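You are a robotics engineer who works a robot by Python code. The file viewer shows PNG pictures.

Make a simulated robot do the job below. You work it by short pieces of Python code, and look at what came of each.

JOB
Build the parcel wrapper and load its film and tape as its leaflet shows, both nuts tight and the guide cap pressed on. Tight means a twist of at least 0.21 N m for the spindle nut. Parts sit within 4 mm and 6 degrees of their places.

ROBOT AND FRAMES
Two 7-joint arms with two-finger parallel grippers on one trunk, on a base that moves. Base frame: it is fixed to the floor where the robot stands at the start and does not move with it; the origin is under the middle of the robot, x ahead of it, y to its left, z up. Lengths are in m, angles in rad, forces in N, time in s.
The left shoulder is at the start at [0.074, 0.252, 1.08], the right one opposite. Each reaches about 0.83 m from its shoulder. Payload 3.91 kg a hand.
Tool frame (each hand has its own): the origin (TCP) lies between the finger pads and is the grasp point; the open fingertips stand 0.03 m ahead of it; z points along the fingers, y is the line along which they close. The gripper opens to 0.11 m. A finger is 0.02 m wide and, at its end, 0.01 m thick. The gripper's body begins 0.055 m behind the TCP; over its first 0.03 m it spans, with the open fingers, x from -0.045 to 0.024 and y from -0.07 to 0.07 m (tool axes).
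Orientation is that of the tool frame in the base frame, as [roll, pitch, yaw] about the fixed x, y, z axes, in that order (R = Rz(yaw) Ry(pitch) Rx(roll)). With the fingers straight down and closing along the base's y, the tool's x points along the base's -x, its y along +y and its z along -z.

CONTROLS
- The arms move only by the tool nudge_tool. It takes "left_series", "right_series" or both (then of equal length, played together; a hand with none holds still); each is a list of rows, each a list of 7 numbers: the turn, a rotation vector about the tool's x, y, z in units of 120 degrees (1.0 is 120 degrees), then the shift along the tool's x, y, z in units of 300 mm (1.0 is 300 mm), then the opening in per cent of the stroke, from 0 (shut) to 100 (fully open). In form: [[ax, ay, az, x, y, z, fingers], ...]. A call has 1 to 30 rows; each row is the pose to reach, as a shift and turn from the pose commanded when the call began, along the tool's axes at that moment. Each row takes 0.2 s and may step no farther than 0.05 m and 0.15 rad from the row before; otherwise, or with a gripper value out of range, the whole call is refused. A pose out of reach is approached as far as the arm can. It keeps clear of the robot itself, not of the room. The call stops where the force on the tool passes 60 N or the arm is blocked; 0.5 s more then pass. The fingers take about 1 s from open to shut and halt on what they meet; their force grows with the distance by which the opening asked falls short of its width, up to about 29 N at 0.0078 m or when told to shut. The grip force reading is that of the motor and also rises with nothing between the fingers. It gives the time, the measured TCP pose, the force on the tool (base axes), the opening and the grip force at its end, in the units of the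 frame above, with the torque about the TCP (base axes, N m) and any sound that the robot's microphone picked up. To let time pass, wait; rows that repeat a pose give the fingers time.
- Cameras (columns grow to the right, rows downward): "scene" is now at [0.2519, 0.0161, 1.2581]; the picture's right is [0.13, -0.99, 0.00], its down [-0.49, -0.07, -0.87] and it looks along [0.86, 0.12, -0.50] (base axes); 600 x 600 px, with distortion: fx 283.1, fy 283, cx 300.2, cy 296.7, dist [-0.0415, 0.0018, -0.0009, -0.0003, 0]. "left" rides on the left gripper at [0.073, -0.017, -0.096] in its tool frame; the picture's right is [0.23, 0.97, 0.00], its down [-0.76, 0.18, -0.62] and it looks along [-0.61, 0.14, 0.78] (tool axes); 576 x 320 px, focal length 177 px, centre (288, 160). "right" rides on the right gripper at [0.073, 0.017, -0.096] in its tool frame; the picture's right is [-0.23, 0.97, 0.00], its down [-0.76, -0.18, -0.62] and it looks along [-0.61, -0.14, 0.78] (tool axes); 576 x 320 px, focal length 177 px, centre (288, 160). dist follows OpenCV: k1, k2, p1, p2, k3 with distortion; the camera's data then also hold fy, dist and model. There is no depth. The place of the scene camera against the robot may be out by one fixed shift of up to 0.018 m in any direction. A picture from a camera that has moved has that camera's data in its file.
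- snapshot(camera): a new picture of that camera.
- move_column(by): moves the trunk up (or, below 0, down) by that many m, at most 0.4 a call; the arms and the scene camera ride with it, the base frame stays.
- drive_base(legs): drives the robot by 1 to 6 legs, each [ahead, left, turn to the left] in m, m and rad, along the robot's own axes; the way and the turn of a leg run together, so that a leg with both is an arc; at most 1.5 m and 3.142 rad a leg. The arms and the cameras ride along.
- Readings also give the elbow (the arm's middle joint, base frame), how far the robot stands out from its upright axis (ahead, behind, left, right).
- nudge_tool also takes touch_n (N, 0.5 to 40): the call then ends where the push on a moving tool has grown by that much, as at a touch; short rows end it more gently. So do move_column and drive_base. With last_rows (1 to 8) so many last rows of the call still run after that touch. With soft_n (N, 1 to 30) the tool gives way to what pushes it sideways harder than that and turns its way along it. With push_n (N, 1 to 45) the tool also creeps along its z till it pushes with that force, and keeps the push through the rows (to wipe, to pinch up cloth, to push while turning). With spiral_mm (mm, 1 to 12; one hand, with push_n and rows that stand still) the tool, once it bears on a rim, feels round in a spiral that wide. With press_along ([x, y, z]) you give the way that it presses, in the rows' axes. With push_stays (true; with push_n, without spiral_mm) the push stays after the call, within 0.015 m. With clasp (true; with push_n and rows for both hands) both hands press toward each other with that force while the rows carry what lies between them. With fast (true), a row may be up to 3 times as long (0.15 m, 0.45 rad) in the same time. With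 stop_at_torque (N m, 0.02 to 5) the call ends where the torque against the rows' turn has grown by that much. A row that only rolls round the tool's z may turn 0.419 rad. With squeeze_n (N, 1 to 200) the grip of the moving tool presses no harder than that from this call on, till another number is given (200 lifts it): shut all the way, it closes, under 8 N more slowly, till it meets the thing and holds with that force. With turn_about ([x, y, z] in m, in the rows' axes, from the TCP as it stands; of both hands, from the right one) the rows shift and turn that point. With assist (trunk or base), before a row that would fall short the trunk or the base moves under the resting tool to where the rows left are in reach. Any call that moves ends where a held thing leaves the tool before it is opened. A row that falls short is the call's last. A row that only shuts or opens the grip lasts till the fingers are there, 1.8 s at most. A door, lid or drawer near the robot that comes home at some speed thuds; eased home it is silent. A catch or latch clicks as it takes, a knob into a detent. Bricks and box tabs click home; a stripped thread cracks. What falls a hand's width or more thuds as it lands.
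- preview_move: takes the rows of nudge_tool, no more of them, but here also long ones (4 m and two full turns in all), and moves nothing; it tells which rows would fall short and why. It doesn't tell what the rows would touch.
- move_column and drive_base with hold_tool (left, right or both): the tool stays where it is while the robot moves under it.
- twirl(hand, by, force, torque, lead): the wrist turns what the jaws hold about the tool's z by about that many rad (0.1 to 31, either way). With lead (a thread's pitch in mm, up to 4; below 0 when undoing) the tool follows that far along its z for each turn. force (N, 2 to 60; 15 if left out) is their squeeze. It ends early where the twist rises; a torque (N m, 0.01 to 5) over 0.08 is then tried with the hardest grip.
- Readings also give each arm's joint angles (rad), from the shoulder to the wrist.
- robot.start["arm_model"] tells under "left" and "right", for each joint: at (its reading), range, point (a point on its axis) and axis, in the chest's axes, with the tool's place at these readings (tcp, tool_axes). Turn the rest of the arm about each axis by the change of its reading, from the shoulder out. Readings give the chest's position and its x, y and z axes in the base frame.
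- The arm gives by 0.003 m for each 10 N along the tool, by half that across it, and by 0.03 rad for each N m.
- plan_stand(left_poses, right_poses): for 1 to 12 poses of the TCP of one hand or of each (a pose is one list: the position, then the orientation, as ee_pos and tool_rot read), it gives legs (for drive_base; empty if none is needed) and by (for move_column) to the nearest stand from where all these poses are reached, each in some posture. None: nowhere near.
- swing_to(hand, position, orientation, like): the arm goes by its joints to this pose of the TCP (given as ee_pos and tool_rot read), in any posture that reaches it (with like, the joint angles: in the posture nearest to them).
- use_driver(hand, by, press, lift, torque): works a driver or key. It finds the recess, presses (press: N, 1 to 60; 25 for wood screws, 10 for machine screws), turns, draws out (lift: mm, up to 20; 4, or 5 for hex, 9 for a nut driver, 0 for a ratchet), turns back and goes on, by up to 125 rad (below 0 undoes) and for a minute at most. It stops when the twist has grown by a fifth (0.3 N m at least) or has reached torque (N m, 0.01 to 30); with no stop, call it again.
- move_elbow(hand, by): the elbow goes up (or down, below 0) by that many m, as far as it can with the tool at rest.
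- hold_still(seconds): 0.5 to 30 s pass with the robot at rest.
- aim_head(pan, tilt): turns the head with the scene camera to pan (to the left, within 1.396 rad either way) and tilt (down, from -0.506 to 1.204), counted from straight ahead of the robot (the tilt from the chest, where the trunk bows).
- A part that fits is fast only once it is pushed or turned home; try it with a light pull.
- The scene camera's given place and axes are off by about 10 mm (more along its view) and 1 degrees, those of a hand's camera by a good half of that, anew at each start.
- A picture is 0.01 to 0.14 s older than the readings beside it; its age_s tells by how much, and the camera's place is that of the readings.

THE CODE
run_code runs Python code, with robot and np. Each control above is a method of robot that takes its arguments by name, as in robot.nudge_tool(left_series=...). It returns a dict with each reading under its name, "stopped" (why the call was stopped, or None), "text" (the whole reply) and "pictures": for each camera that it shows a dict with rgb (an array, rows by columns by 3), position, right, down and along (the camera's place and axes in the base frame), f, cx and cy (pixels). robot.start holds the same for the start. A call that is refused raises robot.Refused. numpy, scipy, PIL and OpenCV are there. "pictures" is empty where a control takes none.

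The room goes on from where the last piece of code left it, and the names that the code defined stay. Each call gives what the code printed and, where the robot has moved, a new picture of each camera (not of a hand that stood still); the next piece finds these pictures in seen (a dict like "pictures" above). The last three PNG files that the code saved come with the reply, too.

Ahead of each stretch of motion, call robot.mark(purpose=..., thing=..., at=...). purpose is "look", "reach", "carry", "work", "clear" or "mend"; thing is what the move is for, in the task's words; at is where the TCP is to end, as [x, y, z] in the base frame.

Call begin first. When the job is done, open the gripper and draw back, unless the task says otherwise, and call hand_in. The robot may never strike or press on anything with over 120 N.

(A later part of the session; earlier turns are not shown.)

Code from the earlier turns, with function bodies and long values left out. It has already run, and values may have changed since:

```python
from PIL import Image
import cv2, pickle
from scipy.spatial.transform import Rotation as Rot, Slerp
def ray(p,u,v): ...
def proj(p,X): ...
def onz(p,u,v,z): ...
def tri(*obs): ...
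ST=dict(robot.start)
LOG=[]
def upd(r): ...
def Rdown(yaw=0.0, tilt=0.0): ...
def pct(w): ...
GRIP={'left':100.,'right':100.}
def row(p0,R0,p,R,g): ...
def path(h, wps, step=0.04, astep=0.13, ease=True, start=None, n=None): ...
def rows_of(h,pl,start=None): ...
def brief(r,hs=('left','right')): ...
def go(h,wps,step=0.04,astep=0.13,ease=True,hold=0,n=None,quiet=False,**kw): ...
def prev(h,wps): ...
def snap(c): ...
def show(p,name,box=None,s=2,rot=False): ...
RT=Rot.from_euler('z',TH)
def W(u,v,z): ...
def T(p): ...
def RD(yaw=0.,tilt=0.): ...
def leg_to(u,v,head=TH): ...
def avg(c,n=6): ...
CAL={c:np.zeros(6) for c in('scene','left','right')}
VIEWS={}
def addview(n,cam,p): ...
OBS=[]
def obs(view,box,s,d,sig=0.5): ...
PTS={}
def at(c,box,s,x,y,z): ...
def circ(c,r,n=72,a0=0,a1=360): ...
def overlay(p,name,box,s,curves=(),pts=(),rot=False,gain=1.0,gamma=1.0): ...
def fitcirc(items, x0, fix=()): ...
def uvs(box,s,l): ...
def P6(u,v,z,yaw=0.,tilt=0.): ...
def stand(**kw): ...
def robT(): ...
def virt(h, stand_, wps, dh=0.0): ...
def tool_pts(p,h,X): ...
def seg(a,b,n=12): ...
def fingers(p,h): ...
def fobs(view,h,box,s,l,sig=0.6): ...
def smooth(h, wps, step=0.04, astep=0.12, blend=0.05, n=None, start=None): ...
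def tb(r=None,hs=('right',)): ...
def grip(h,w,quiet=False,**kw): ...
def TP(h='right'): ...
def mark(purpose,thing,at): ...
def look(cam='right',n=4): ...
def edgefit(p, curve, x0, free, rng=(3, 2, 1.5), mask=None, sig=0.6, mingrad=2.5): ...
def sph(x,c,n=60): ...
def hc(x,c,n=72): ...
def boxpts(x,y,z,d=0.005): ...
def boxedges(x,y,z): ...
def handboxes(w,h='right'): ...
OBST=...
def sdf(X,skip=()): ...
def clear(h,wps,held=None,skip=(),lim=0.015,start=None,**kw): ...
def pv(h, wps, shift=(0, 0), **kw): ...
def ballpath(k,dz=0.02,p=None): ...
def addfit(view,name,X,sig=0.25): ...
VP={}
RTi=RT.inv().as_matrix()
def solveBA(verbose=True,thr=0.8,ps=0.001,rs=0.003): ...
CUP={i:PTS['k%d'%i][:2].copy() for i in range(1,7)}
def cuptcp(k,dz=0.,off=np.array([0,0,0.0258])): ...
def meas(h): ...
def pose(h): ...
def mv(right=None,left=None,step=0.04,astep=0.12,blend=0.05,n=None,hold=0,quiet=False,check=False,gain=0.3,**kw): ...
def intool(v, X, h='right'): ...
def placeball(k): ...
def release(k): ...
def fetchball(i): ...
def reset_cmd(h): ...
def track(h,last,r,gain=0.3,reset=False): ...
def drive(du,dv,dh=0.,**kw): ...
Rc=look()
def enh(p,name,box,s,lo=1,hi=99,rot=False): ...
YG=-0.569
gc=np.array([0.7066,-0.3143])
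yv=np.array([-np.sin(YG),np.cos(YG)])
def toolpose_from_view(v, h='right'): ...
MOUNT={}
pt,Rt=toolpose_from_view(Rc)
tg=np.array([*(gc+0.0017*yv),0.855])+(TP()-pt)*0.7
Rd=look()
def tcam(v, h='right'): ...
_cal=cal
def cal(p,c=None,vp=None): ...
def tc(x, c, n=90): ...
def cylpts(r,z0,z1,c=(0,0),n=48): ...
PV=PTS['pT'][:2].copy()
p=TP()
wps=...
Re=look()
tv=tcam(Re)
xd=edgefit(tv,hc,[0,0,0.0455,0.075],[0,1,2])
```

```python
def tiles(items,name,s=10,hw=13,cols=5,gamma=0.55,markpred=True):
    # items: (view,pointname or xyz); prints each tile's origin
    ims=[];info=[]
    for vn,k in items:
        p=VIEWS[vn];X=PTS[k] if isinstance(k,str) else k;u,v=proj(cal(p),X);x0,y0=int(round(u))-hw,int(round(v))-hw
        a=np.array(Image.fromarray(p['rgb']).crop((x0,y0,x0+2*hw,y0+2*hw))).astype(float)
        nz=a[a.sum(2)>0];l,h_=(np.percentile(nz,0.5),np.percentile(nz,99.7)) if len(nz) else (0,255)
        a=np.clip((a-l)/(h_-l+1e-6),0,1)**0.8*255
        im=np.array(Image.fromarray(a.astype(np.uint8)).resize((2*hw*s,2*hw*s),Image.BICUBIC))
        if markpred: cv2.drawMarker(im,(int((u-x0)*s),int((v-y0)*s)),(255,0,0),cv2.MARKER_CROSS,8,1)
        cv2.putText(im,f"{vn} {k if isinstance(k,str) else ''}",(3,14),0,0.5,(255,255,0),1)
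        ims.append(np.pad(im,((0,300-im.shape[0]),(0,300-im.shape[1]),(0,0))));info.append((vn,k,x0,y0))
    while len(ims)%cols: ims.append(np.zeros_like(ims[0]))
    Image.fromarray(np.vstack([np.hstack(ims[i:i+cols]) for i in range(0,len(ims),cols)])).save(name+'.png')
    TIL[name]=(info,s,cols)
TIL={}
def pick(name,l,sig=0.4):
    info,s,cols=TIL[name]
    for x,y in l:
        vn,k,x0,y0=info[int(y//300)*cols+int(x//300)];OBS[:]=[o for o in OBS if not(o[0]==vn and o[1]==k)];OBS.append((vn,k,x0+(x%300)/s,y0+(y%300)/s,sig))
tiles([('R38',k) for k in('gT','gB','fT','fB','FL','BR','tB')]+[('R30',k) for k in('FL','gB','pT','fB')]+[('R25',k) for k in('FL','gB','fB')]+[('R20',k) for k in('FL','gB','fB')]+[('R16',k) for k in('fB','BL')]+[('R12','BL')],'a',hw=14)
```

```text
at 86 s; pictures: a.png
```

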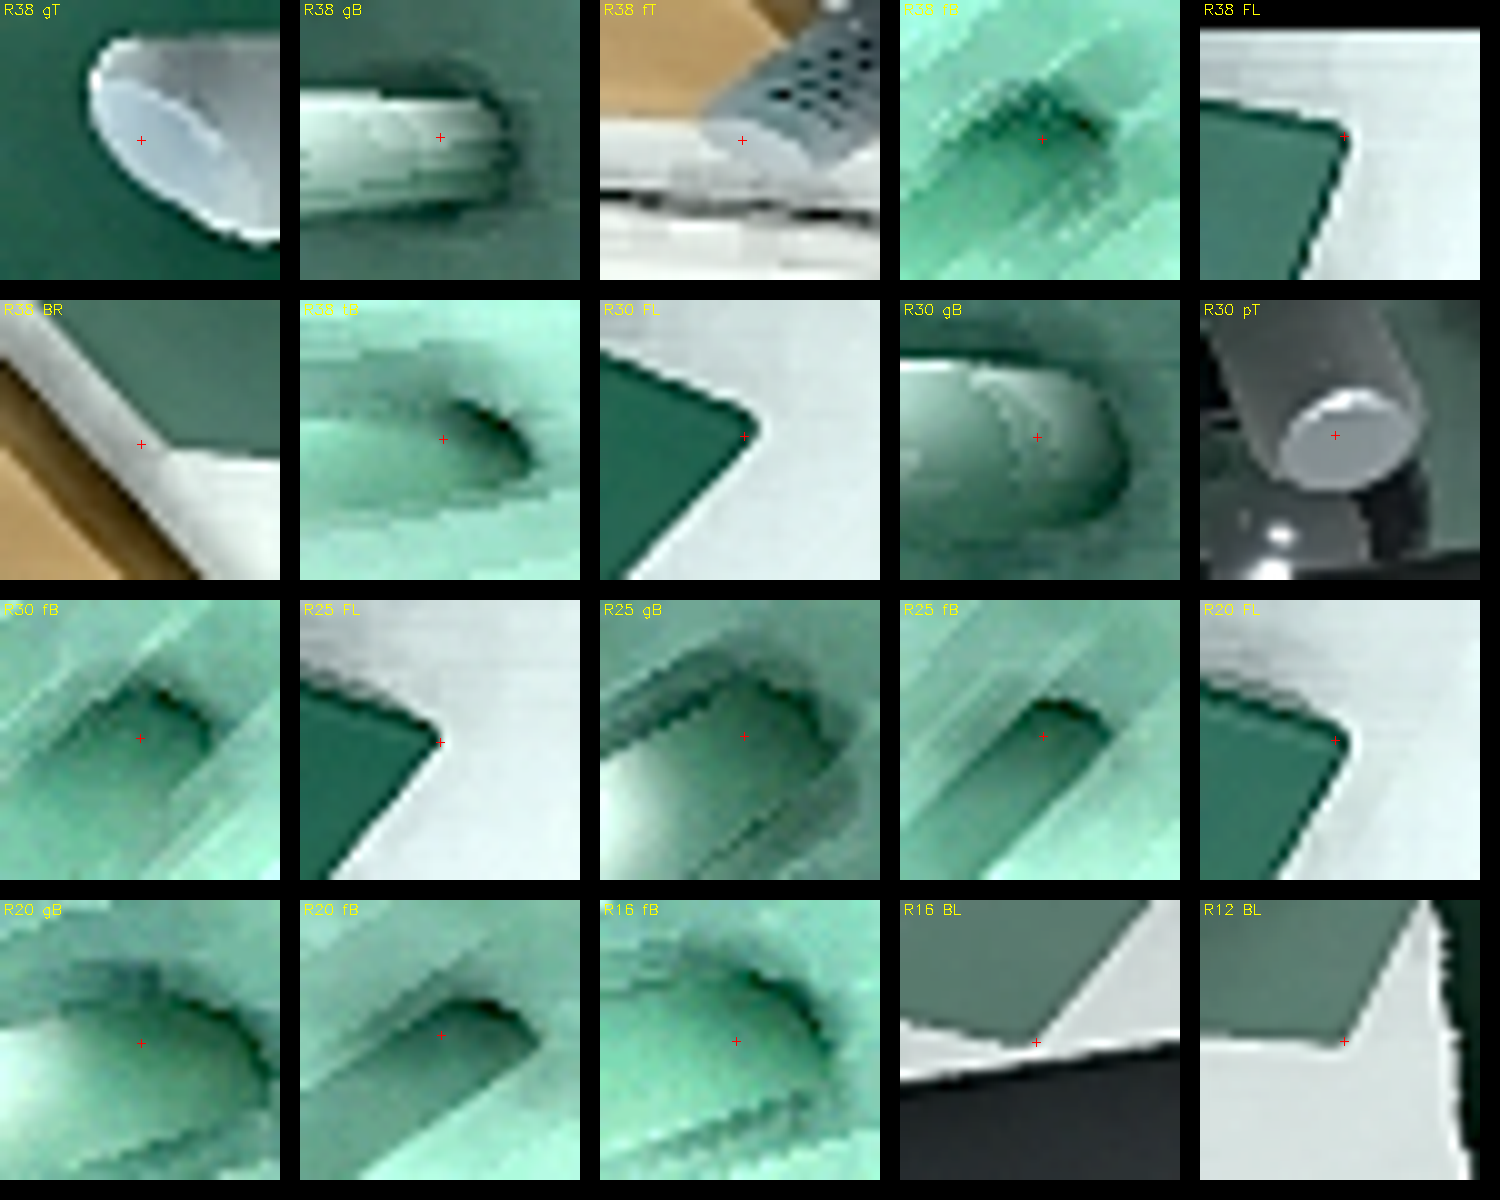

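```python
pick('a',[(163,146),(762,146),(1352,135),(170,448),(764,428),(1348,440),(446,740),(1356,742),(1030,1048),(1340,1048)],0.4)
pick('a',[(462,150),(1050,140),(470,452),(1058,445),(152,738),(765,742),(1062,738),(182,1068),(478,1040),(740,1035)],1.0)
obs('R16',(0,0),1,{})
for vn in('R30','R25','R20','R16','R12'):
    for k in range(1,7):
        if (vn,k) in[('R30',6),('R30',5),('R30',4),('R25',5),('R20',3),('R16',3),('R16',4)]:
            x,res,n_,_=edgefit(VIEWS[vn],sph,[*CUP[k],0.8255,0.0124],[0,1,3]);print(vn,k,x,round(res,2))
            if res<0.2: addfit(vn,'kb%d'%k,x[:3],0.3)
solveBA(verbose=('pT','gT','gB','fT','fB','tT','tB','FL','BL','BR','FR'))
print(VP['R38']*1000)
pt,Rt=toolpose_from_view(Re);bore=pt+Rt.apply([0.0005,0.0001,0.052]);print(pt,(Rt*Rdown().inv()).as_rotvec(),'bore',bore,'err',PTS['pT']-bore)
```

```text
R30 4 [0.5767 0.5405 0.8255 0.0124] 0.14
R30 5 [0.5342 0.5127 0.8255 0.0124] 0.09
R30 6 [0.5365 0.4616 0.8255 0.0123] 0.1
R25 5 [0.534  0.5123 0.8255 0.0123] 0.14
R20 3 [0.6263 0.5165 0.8255 0.0147] 0.27
R16 3 [0.6242 0.5166 0.8255 0.0124] 0.1
R16 4 [0.5769 0.54   0.8255 0.0124] 0.1
scene [ 0.0064 -0.0002 -0.0002  0.0107  0.0182  0.0177 -0.004  -0.006  -0.0073] [0.0063 0.0046 0.005  0.0036 0.0026 0.0024 0.0046 0.0063 0.005 ]
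left [ 0.0016 -0.0046 -0.0001 -0.0026  0.0009 -0.01   -0.0017] [0.0004 0.0006 0.0008 0.003  0.0022 0.002  0.0031]
right [ 0.     -0.0003  0.0022  0.0101 -0.0039  0.0002 -0.0017] [0.0003 0.0004 0.0007 0.0027 0.0017 0.0014 0.003 ]
BL [0.669  0.5815 0.8131] [0.0012 0.001  0.0013]
BR [0.691  0.1342 0.8108] [0.0009 0.0006 0.0009]
FL [0.4825 0.5728 0.8122] [0.0006 0.0008 0.0011]
FR [0.5038 0.1255 0.809 ] [0.0006 0.0005 0.001 ]
fB [0.6282 0.3305 0.8135] [0.0007 0.0005 0.0008]
fT [0.6276 0.3306 0.9432] [0.0006 0.0005 0.0007]
gB [0.5311 0.3713 0.8135] [0.0006 0.0005 0.0008]
gT [0.5307 0.3711 0.923 ] [0.0005 0.0005 0.0007]
pT [0.5797 0.4883 0.8622] [0.0006 0.0005 0.0008]
tB [0.5942 0.2036 0.8127] [0.0007 0.0005 0.0008]
tT [0.5928 0.2036 0.9013] [0.0006 0.0005 0.0007]
rms px 0.22994277096777593 cost 79.73788828056897
finger res [-0.4 -0.2  0.2  1.4 -0.3 -0.3 -0.1  0.9 -0.   0.3  0.2 -1.7 -0.1 -0.3 -0.7  1.5  0.7 -1.1  1.   0.7 -0.5 -0.5]
  big ('S1', 'tFL') [-0.3403  0.8272]
[-0.1025 -0.2018  0.0518 -1.2873  0.4316 -0.8397]
[0.5797 0.4885 0.9289] [ 0.0026 -0.0038  0.4028] bore [0.5794 0.4886 0.8769] err [ 0.0003 -0.0003 -0.0146]
at 86 s; pictures: none, as the robot has not moved
```

```python
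p=TP()
r=mv(right=[((p[0]+0.0003,p[1]-0.0003,0.885),None)],step=0.012,touch_n=6)
print(r['text'][-500:])
```

```text
t=87.9 stop=None
 right T[0.5801 0.488  0.886 ] rv[ 0.001 -0.002  0.4  ] F[ 0.9 -0.1  1.1] M[-0.15  0.01  0.02] w 0.0398 ff 28.7 elbow[0.57 0.18 1.09] q7 -1.904
nger_force: 28.7
right_joint angles: [2.126, -0.209, -1.6, 1.428, -1.555, 1.538, -1.904]
right_elbow: [0.502, 0.3285, 1.0864]
right joints allow a turn about the tool's z of: [4.887, -1.047]
trunk travel left (down, up): [-0.348, 0.166]
robot x, y, heading: [0.0824, 0.3646, 0.277]
stands out: [0.466, 0.307, 0.653, 0.317]
chest position: [0.1364, 0.3822, 1.0923]
chest axes: [[0.8249, 0.2333, -0.5149], [-0.2721, 0.9623, 0.0], [0.4954, 0.1401, 0.8573]]
head pan, tilt: [-0.08, 0.949]
stops so far: 1
at 88 s; pictures: scene, right
```

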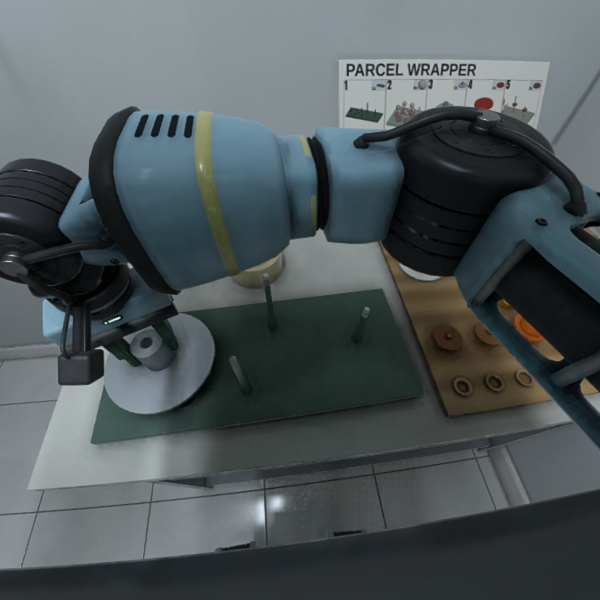

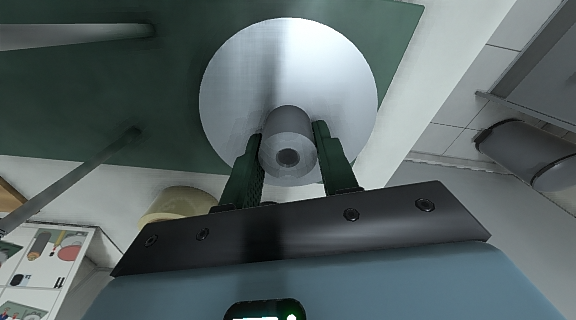

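```python
mark('clear','grey turntable',(*PV,0.97))
grip('right',0.056,quiet=True)
Rf=look();xg=edgefit(Rf,hc,[*PV,0.842,0.075],[0,1,2]);print('grey disc',xg[:3])
OBST['tt']=(*PV,0.076,0.81,0.843);OBST['hub']=(*PV,0.0205,0.81,0.887);del OBST['pivot']
RC=np.array([0.7432,-0.164]);YR=-0.4;fw=lambda y:np.array([np.cos(y),np.sin(y)]);lf=lambda y:np.array([-np.sin(y),np.cos(y)])
p=TP();t=RC-0.050*fw(YR)
wps=[((p[0],p[1],0.99),RD(0.4)),((0.56,0.36,1.005),RD(0.35),0.08),((0.6,0.1,0.98),RD(0.0),0.11),((*t,0.93),RD(YR)),((*t,0.89),RD(YR))]
clear('right',wps,lim=0.02)
mark('reach','red platter',(*t,0.856))
mv(right=wps,check=True,step=0.045)
Rg=look();Sg=look('scene');print(Rg['name'])
overlay(Rg,'a',(110,20,470,230),4.1,curves=[circ([*RC,0.843],0.065,90)],gamma=0.6)
overlay(Sg,'b',(70,260,270,450),5,gamma=0.6)
```

```text
grey disc (array([0.5785, 0.4881, 0.8411, 0.075 ]), 0.10512246687705912, 64)
clearance {'red': (0.0161, 'tip-1', array([ 0.697, -0.145,  0.89 ])), 'hub': (0.0074, 'tip1', array([0.58 , 0.488, 0.893]))}
t=93.1 stop=None
 right T[ 0.6971 -0.1447  0.8898] rv[ 0.  -0.  -0.4] F[ 0.3 -0.1 -0.1] M[ 0.   -0.02 -0.01] w 0.1075 ff 0.0 elbow[ 0.4  -0.22  1.07] q7 -2.402
R41
at 93 s; pictures: scene, right, a.png, b.png
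```

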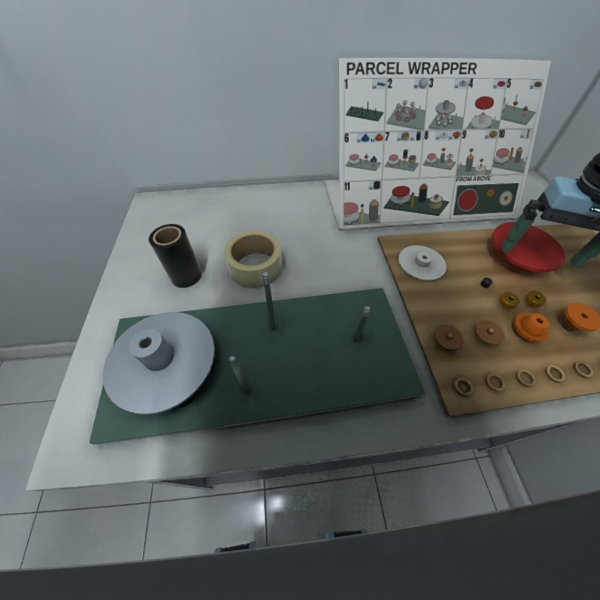

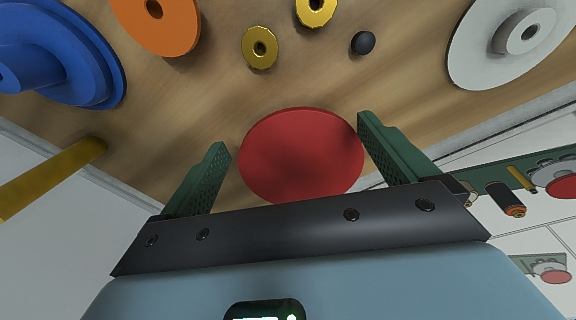

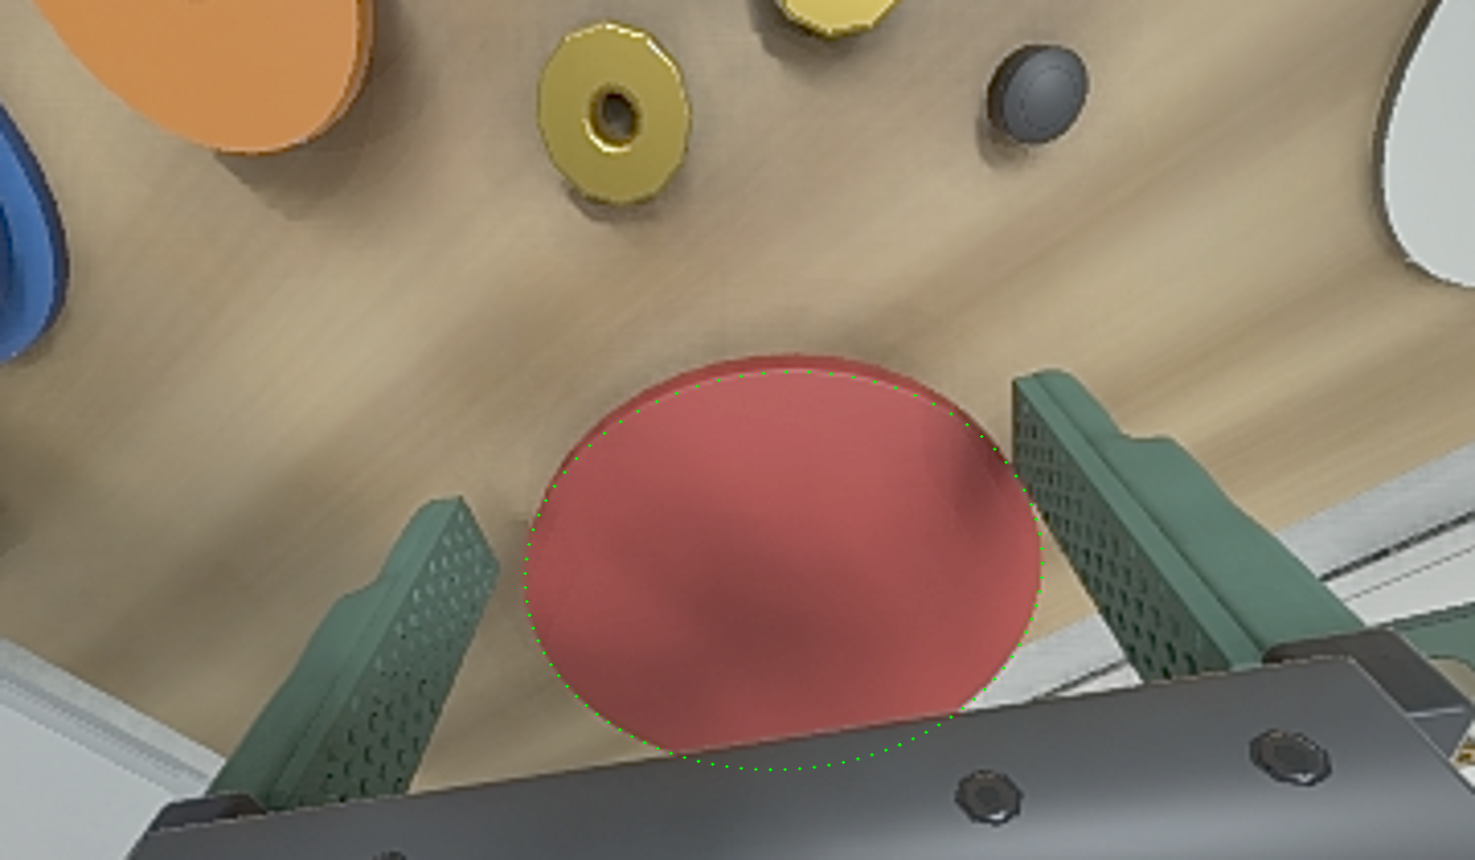

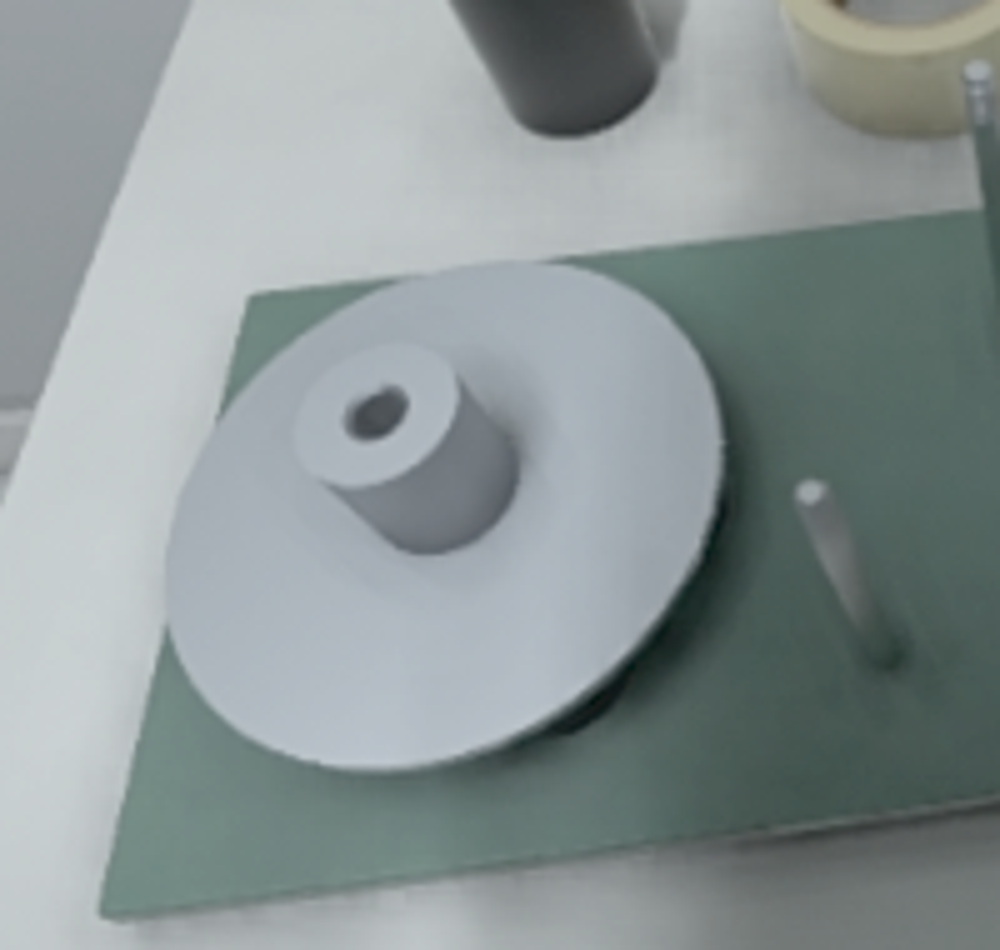

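```python
def bodymask(q): return q[:,1]<(222-(q[:,0]-150)*(222-181)/(440-150)-3)
tv=tcam(Rg)
def redfit(v,x0):
    tv=tcam(v);c=tv
    # colour-based sub-pixel outline of the red top face (far and side parts)
    m=lambda q: bodymask(q)&(q[:,1]>proj(c,np.array(x0[:3]))[1]-14)
    return edgefit(tv,hc,x0,[0,1],mask=m,rng=(3,2,1.5))
print(fitcirc([(tv,uvs((110,20),4.1,[(527,570),(548,490),(600,430),(680,388),(790,369),(890,385),(970,430),(1025,495),(1043,565),(1020,645),(965,708),(545,650),(600,712),(670,750)]))],[-0.05,0,0.047,0.065],fix=(3,)))
print(edgefit(tv,hc,[-0.05,0,0.047,0.065],[0,1,2],mask=bodymask,rng=(1.5,1.2))[:3])
for vn in('R35','R37'):
    print(vn,edgefit(VIEWS[vn],hc,[*RC,0.843,0.065],[0,1,3],mask=bodymask,rng=(2,1.5))[:3])
c=cal(Rg);print('edge low',fitcirc([(tv,uvs((110,20),4.1,[(600,418),(680,375),(790,354),(890,371),(960,412)]))],[-0.05,0,0.055,0.065],fix=(0,3)))
```

```text
(array([-0.0509,  0.0013,  0.0469,  0.065 ]), 0.5358309976418996)
(array([-0.0504,  0.0014,  0.0459,  0.065 ]), 0.07617705799430989, 49)
R35 (array([ 0.7429, -0.1644,  0.843 ,  0.0646]), 0.11106177917191717, 37)
R37 (array([ 0.7433, -0.1623,  0.843 ,  0.0666]), 0.24800915787511185, 25)
edge low (array([-0.05  ,  0.0004,  0.0529,  0.065 ]), 0.24722145630205963)
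at 93 s; pictures: none, as the robot has not moved
```

```python
def rel(h,rows,track_=True,**kw):
    # rows: (dx,dy,dz in tool frame [m], opening m, optional rotvec)
    p0,R0=pose(h);ser=[list(np.array(r_[4] if len(r_)>4 else [0,0,0])/np.radians(120))+[r_[0]/0.3,r_[1]/0.3,r_[2]/0.3,pct(r_[3])] for r_ in rows]
    r=upd(robot.nudge_tool(**{h+'_series':ser},**kw));l=rows[-1];GRIP[h]=pct(l[3])
    track(h,(p0+R0.apply(l[:3]),R0*Rot.from_rotvec(l[4] if len(l)>4 else [0,0,0])),r,reset=any(k in kw for k in('push_n','soft_n','assist')));tb(r,(h,));return r
rel('right',[(0,0.0005,0.002,0.104),(0,0.001,0.005,0.11),(0,0.0013,0.012,0.11),(0,0.0013,0.022,0.11),(-0.001,0.0013,0.030,0.11),(-0.002,0.0013,0.033,0.11)],touch_n=4)
Rh=look();tv=tcam(Rh)
xr=edgefit(tv,hc,[-0.0485,0,0.013,0.065],[0,1,2],mask=bodymask,rng=(2,1.5,1.2));print(xr[:3])
overlay(tv,'a',(150,80,450,230),5,curves=[circ(xr[0][:3],0.065,90),seg([-.01,-.055,.03],[-.01,-.055,-.02]),seg([-.01,.055,.03],[-.01,.055,-.02])],gamma=0.6)
```

```text
t=95.1 stop=None
 right T[ 0.6995 -0.1443  0.8568] rv[-0.  -0.  -0.4] F[-0.4  0.6 -0.1] M[0.02 0.   0.  ] w 0.1097 ff 0.1 elbow[ 0.4  -0.22  1.07] q7 -2.402
(array([-0.0485, -0.0013,  0.014 ,  0.065 ]), 0.11060879860755982, 38)
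at 95 s; pictures: scene, right, a.png
```

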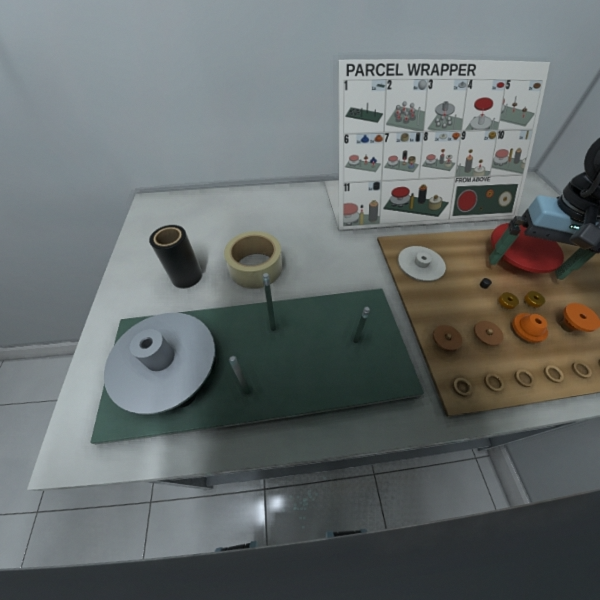

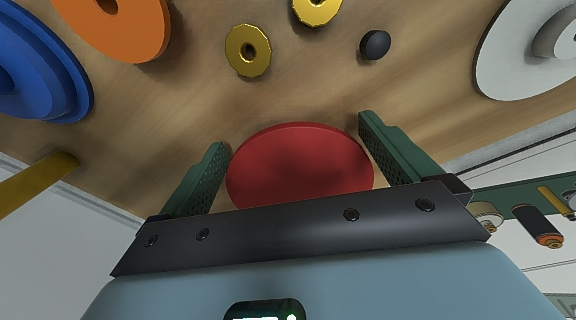

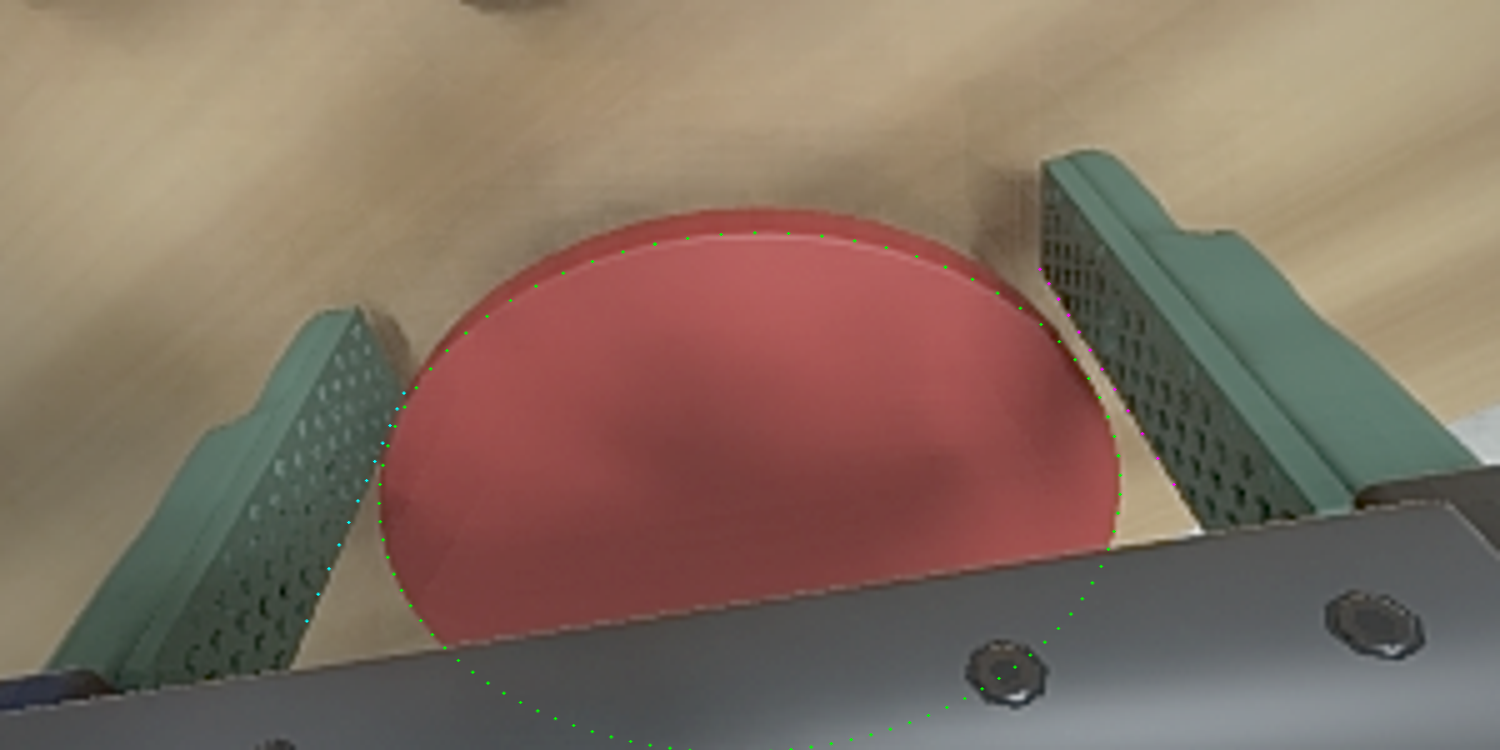

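```python
rel('right',[(-0.0016,-0.0008,0,0.11),(-0.0032,-0.0013,0,0.11)])
v=look();print(edgefit(tcam(v),hc,[-0.0455,0,0.014,0.065],[0,1,2],mask=bodymask,rng=(2,1.5,1.2))[:3])
mark('work','grip red platter',TP())
rel('right',[(0,0,0,0.1015)]*4)
v=look();tv=tcam(v);xr=edgefit(tv,hc,[-0.0455,0,0.014,0.065],[0,1,2],mask=bodymask,rng=(2,1.5,1.2));print(xr[:3])
overlay(tv,'a',(150,80,450,230),5,curves=[circ(xr[0][:3],0.065,90)],gamma=0.6)
```

```text
t=95.8 stop=None
 right T[ 0.702  -0.1468  0.8568] rv[-0.  -0.  -0.4] F[ 0. -1.  0.] M[-0.04  0.01 -0.03] w 0.1097 ff 0.1 elbow[ 0.4  -0.22  1.07] q7 -2.41
(array([-0.0463,  0.0003,  0.0141,  0.065 ]), 0.11130965934076248, 39)
t=97.0 stop=None
 right T[ 0.7019 -0.1468  0.8568] rv[-0.  -0.  -0.4] F[-2.7  0.2  0.9] M[-0.01 -0.02 -0.03] w 0.1074 ff 17.5 elbow[ 0.4  -0.22  1.06] q7 -2.41
 * left_mean force: [-0.08, -0.25, 0.08]
 * right_mean force: [-1.89, -0.27, 0.37]
(array([-0.0472,  0.0002,  0.0139,  0.065 ]), 0.10656565077010924, 38)
at 97 s; pictures: scene, a.png
```

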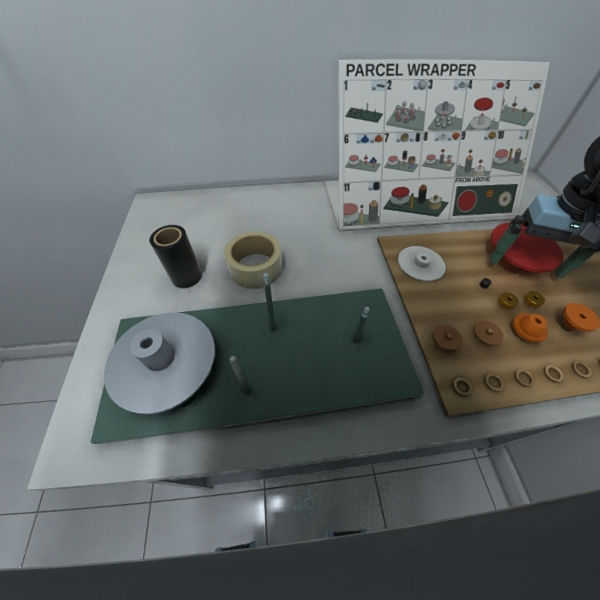

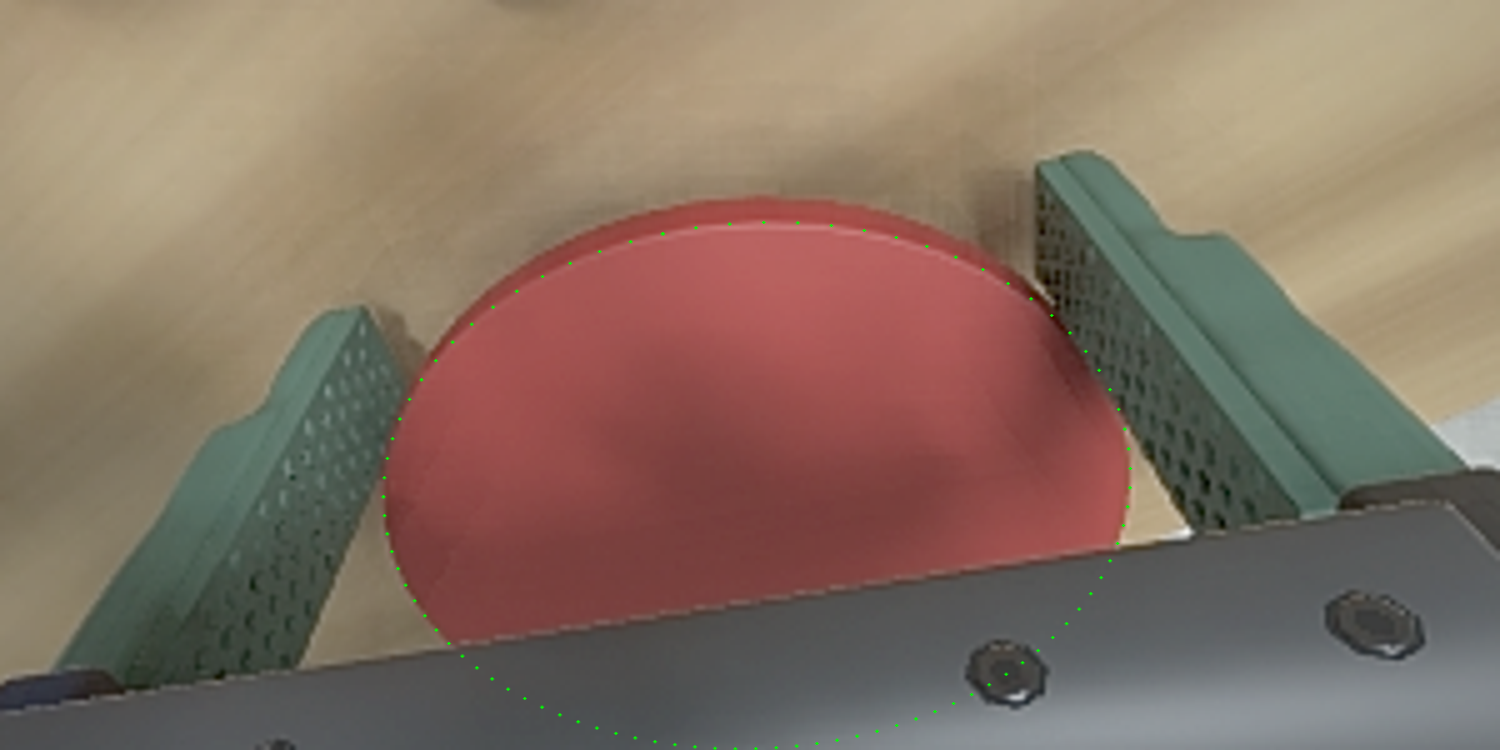

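```python
def redpose(v,x0=(-0.047,0,0.014,0.065,0,0)):
    tv=tcam(v);return tv,edgefit(tv,tc,x0,[0,1,2],mask=bodymask,rng=(2,1.5,1.2))
mark('carry','red platter onto the turntable hub',(0.54,0.466,0.908))
rel('right',[(0.0007,0,-0.002,0.1015),(0.0007,0,-0.006,0.1015),(0.0007,0,-0.006,0.1015),(0.0007,0,-0.006,0.1015),(0.0007,0,-0.006,0.1015)])
v=look();tv,xr=redpose(v);print(xr[:3])
overlay(tv,'a',(150,80,450,230),5,curves=[circ([-0.0472,0.0002,0.0139],0.065,90)],gamma=0.6)
```

```text
t=98.1 stop=None
 right T[ 0.7011 -0.1466  0.8629] rv[-0.  -0.  -0.4] F[-1.8 -1.3  0.1] M[-0.02  0.05 -0.04] w 0.1057 ff 14.5 elbow[ 0.4  -0.22  1.07] q7 -2.402
 * left_mean force: [-0.31, 0.01, 0.26]
 * right_mean force: [-1.19, -0.97, -0.3]
(array([-0.0477,  0.0008,  0.016 ,  0.065 ,  0.    ,  0.    ]), 0.2106922639629855, 39)
at 98 s; pictures: scene, right, a.png
```

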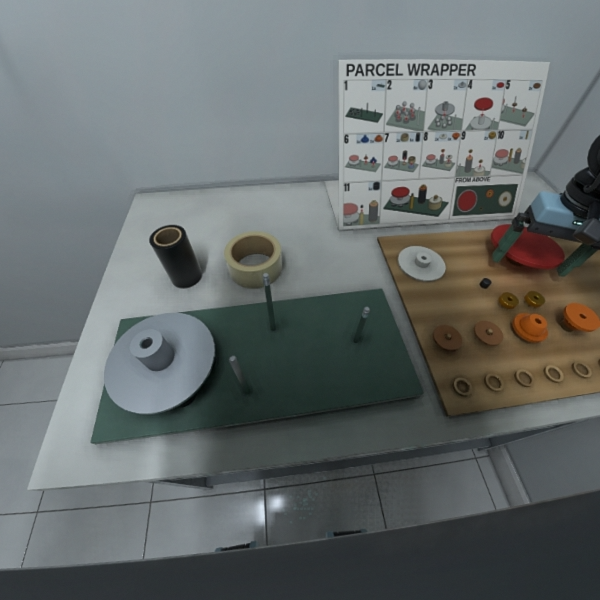

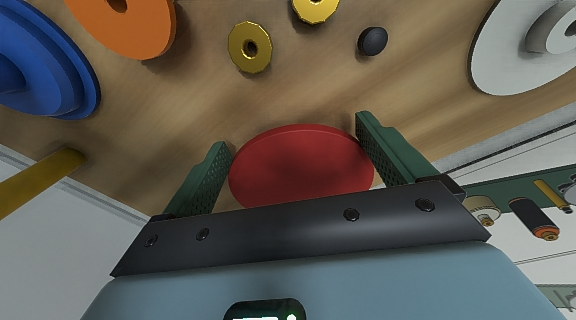

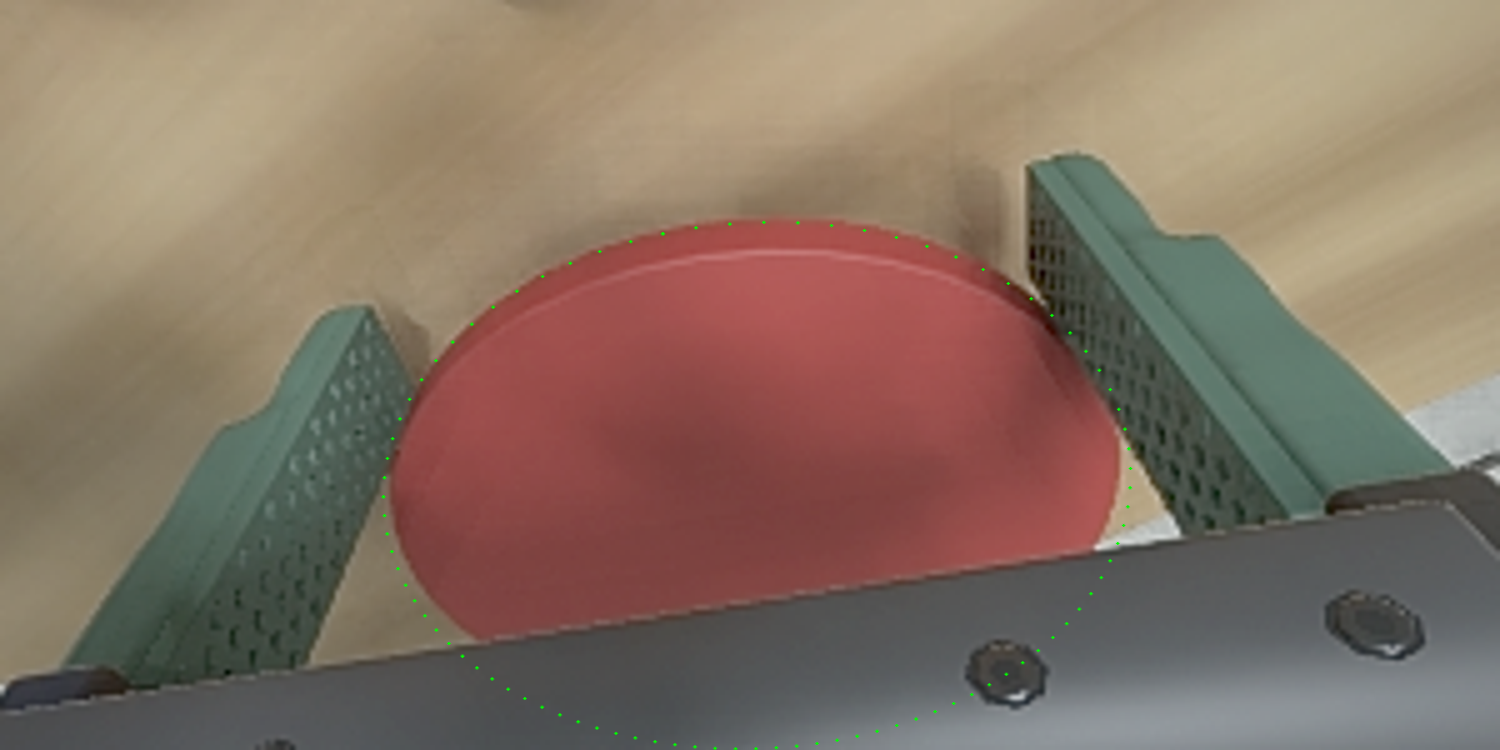

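```python
mark('mend','red platter back on its stand',TP()-[0,0,0.006])
rel('right',[(0,0,0.003,0.1015),(0,0,0.006,0.1015),(0,0,0.006,0.11),(0.002,0,0.006,0.11),(0.003,0,0.006,0.11)])
v=look();tv,xr=redpose(v,(-0.051,0,0.014,0.065,0,0));print(xr[:3])
print(edgefit(v,hc,[*RC,0.843,0.065],[0,1,2],mask=bodymask,rng=(2,1.5,1.2))[:3])
overlay(tv,'a',(150,80,450,230),5,curves=[circ(xr[0][:3],0.065,90)],gamma=0.6)
```

```text
t=99.4 stop=None
 right T[ 0.6984 -0.1454  0.8569] rv[-0.001  0.    -0.4  ] F[ 0.7  0.6 -0.9] M[ 0.01 -0.02  0.01] w 0.1098 ff 0.0 elbow[ 0.4  -0.22  1.06] q7 -2.396
(array([-0.05  , -0.0003,  0.0137,  0.065 ,  0.    ,  0.    ]), 0.10267169528367798, 47)
(array([ 0.7439, -0.1642,  0.8426,  0.065 ]), 0.10045202029817211, 37)
at 99 s; pictures: scene, right, a.png
```

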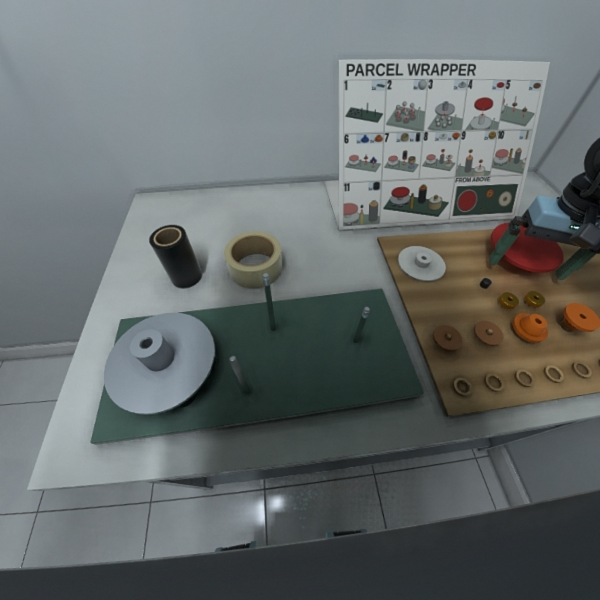

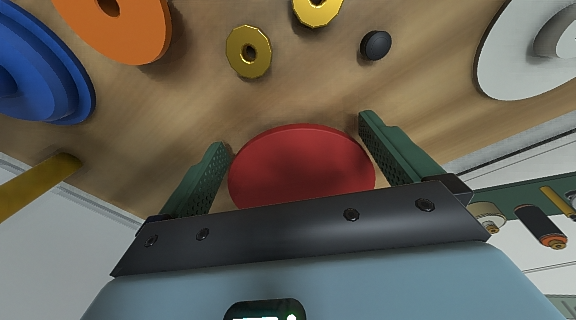

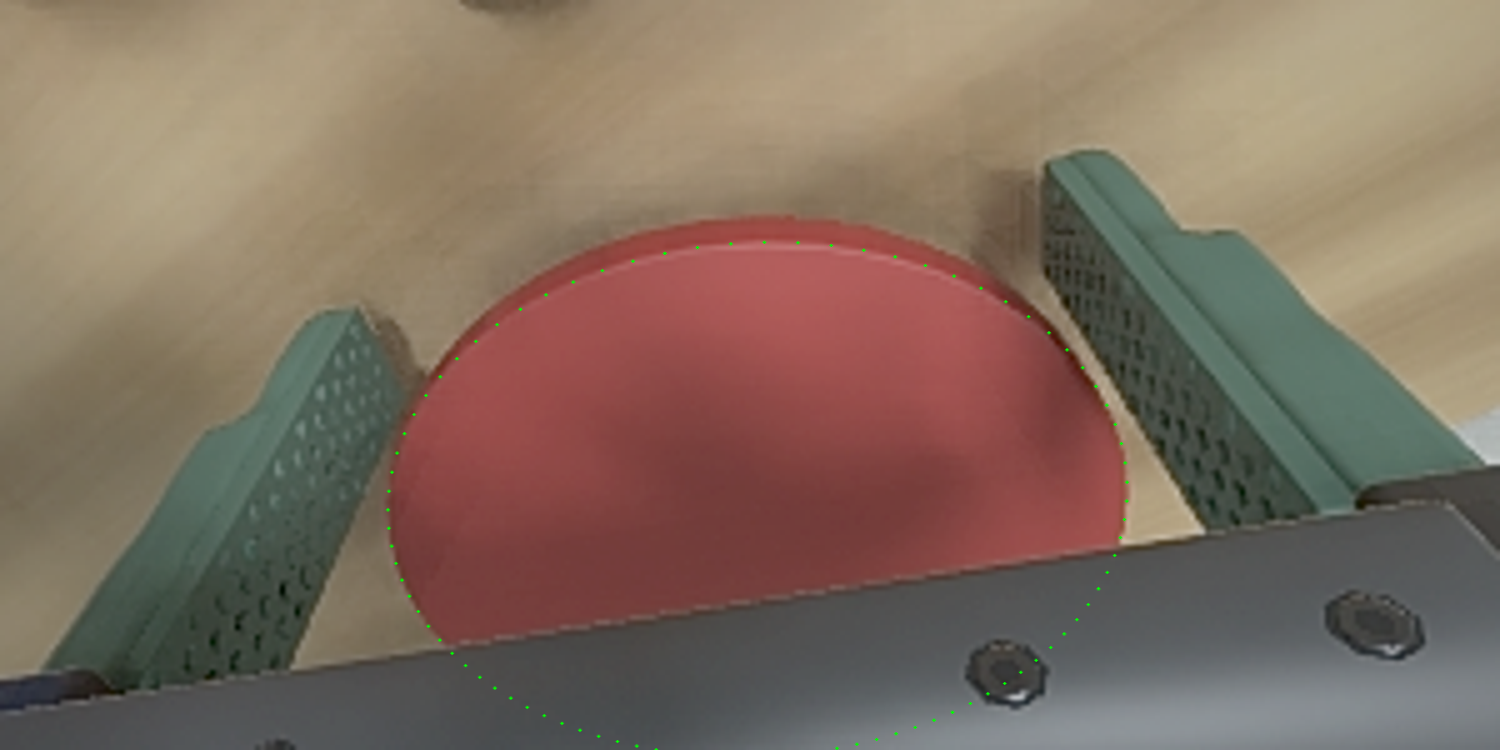

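```python
La=look('left');Sh=look('scene')
overlay(La,'a',(0,0,300,110),5,gamma=0.6)
overlay(Sh,'b',(150,470,450,590),5,gamma=0.5)
cl,cs=cal(La),cal(Sh);rp=robT()[0]
for zz in(0.05,0.1,0.15,0.2,0.25): print(zz,[ (onz(cs,u,v,zz)[:2]-rp).round(3) for u,v in[(216,550),(255,543),(328,535),(366,531)]])
AM=robot.start['arm_model']
def fk(h,q):
    m=AM[h];Rr=np.eye(3);t=np.zeros(3);pts=[]
    for qi,q0,pt,ax in zip(q,m['at'],m['point'],m['axis']):
        pt=Rr@np.array(pt)+t;ax=Rr@np.array(ax);Rj=Rot.from_rotvec(ax/np.linalg.norm(ax)*(qi-q0)).as_matrix()
        pts.append(pt);t=Rj@(t-pt)+pt;Rr=Rj@Rr
    return Rr@np.array(m['tcp'])+t,Rr@np.array(m['tool_axes']).T,np.array(pts)
def chestT(st=None):
    st=st or ST;return T(st['chest position']),RTi@np.array(st['chest axes']).T
cp,cR=chestT()
for h in('left','right'):
    p,Rr,pts=fk(h,ST[h+'_joint angles']);print(h,cp+cR@p,TP(h),cp+cR@pts[3],T(ST[h+'_elbow']),'wrist',cp+cR@pts[5],'shoulder',cp+cR@pts[1])
for l in LOG[::4]: print(T(l['right_ee_pos']).round(2),l['right_joint angles'],T(l['right_elbow']).round(2))
```

```text
0.05 [array([0.11 , 0.255]), array([0.117, 0.133]), array([ 0.113, -0.1  ]), array([ 0.11 , -0.223])]
0.1 [array([0.115, 0.243]), array([0.121, 0.126]), array([ 0.118, -0.096]), array([ 0.115, -0.214])]
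0.15 [array([0.119, 0.232]), array([0.125, 0.12 ]), array([ 0.123, -0.093]), array([ 0.119, -0.205])]
0.2 [array([0.124, 0.22 ]), array([0.13 , 0.114]), array([ 0.127, -0.089]), array([ 0.124, -0.196])]
0.25 [array([0.129, 0.208]), array([0.134, 0.107]), array([ 0.132, -0.085]), array([ 0.129, -0.188])]
left [0.4805 0.7411 1.0786] [0.4801 0.7401 1.078 ] [0.2695 0.9155 1.1257] [0.2695 0.916  1.1213] wrist [0.48   0.7407 1.2686] shoulder [0.2507 0.5848 1.0821]
right [ 0.6989 -0.1442  0.8571] [ 0.6984 -0.1454  0.8569] [ 0.4    -0.2183  1.0636] [ 0.3979 -0.2221  1.0647] wrist [ 0.699  -0.1436  1.0471] shoulder [0.2521 0.0807 1.0821]
[ 0.28 -0.1   1.11] [2.33, 0.162, -1.012, 2.042, -1.077, 1.976, -1.117] [ 0.31 -0.37  1.17]
[0.53 0.08 1.02] [2.311, 1.089, -1.332, 2.225, -1.239, 1.833, -1.953] [ 0.4  -0.18  1.12]
[0.51 0.06 0.85] [1.95, 1.243, -1.562, 2.395, -1.714, 1.515, -1.988] [ 0.36 -0.2   1.06]
[0.51 0.01 0.84] [1.854, 1.391, -1.47, 2.342, -1.707, 1.494, -2.189] [ 0.31 -0.22  1.06]
[ 0.51 -0.04  0.85] [1.861, 1.518, -1.461, 2.295, -1.676, 1.471, -2.363] [ 0.27 -0.23  1.07]
[ 0.51 -0.09  0.84] [1.796, 1.625, -1.405, 2.204, -1.646, 1.436, -2.559] [ 0.24 -0.23  1.08]
[ 0.51 -0.14  0.87] [1.84, 1.695, -1.358, 2.11, -1.578, 1.496, -2.721] [ 0.21 -0.24  1.08]
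[0.53 0.46 0.86] [2.014, -0.065, -1.587, 1.662, -1.672, 1.569, -1.963] [0.55 0.15 1.05]
[0.58 0.44 0.86] [2.018, 0.0, -1.588, 1.562, -1.655, 1.557, -2.128] [0.55 0.13 1.06]
[ 0.71 -0.31  0.91] [1.984, 1.152, -1.3, 0.93, -1.705, 1.662, -2.777] [ 0.41 -0.21  1.07]
[0.58 0.49 0.89] [2.126, -0.209, -1.6, 1.428, -1.555, 1.538, -1.904] [0.57 0.18 1.09]
[ 0.7  -0.15  0.86] [1.972, 1.196, -1.491, 1.527, -1.623, 1.518, -2.41] [ 0.4  -0.22  1.07]
at 99 s; pictures: a.png, b.png
```

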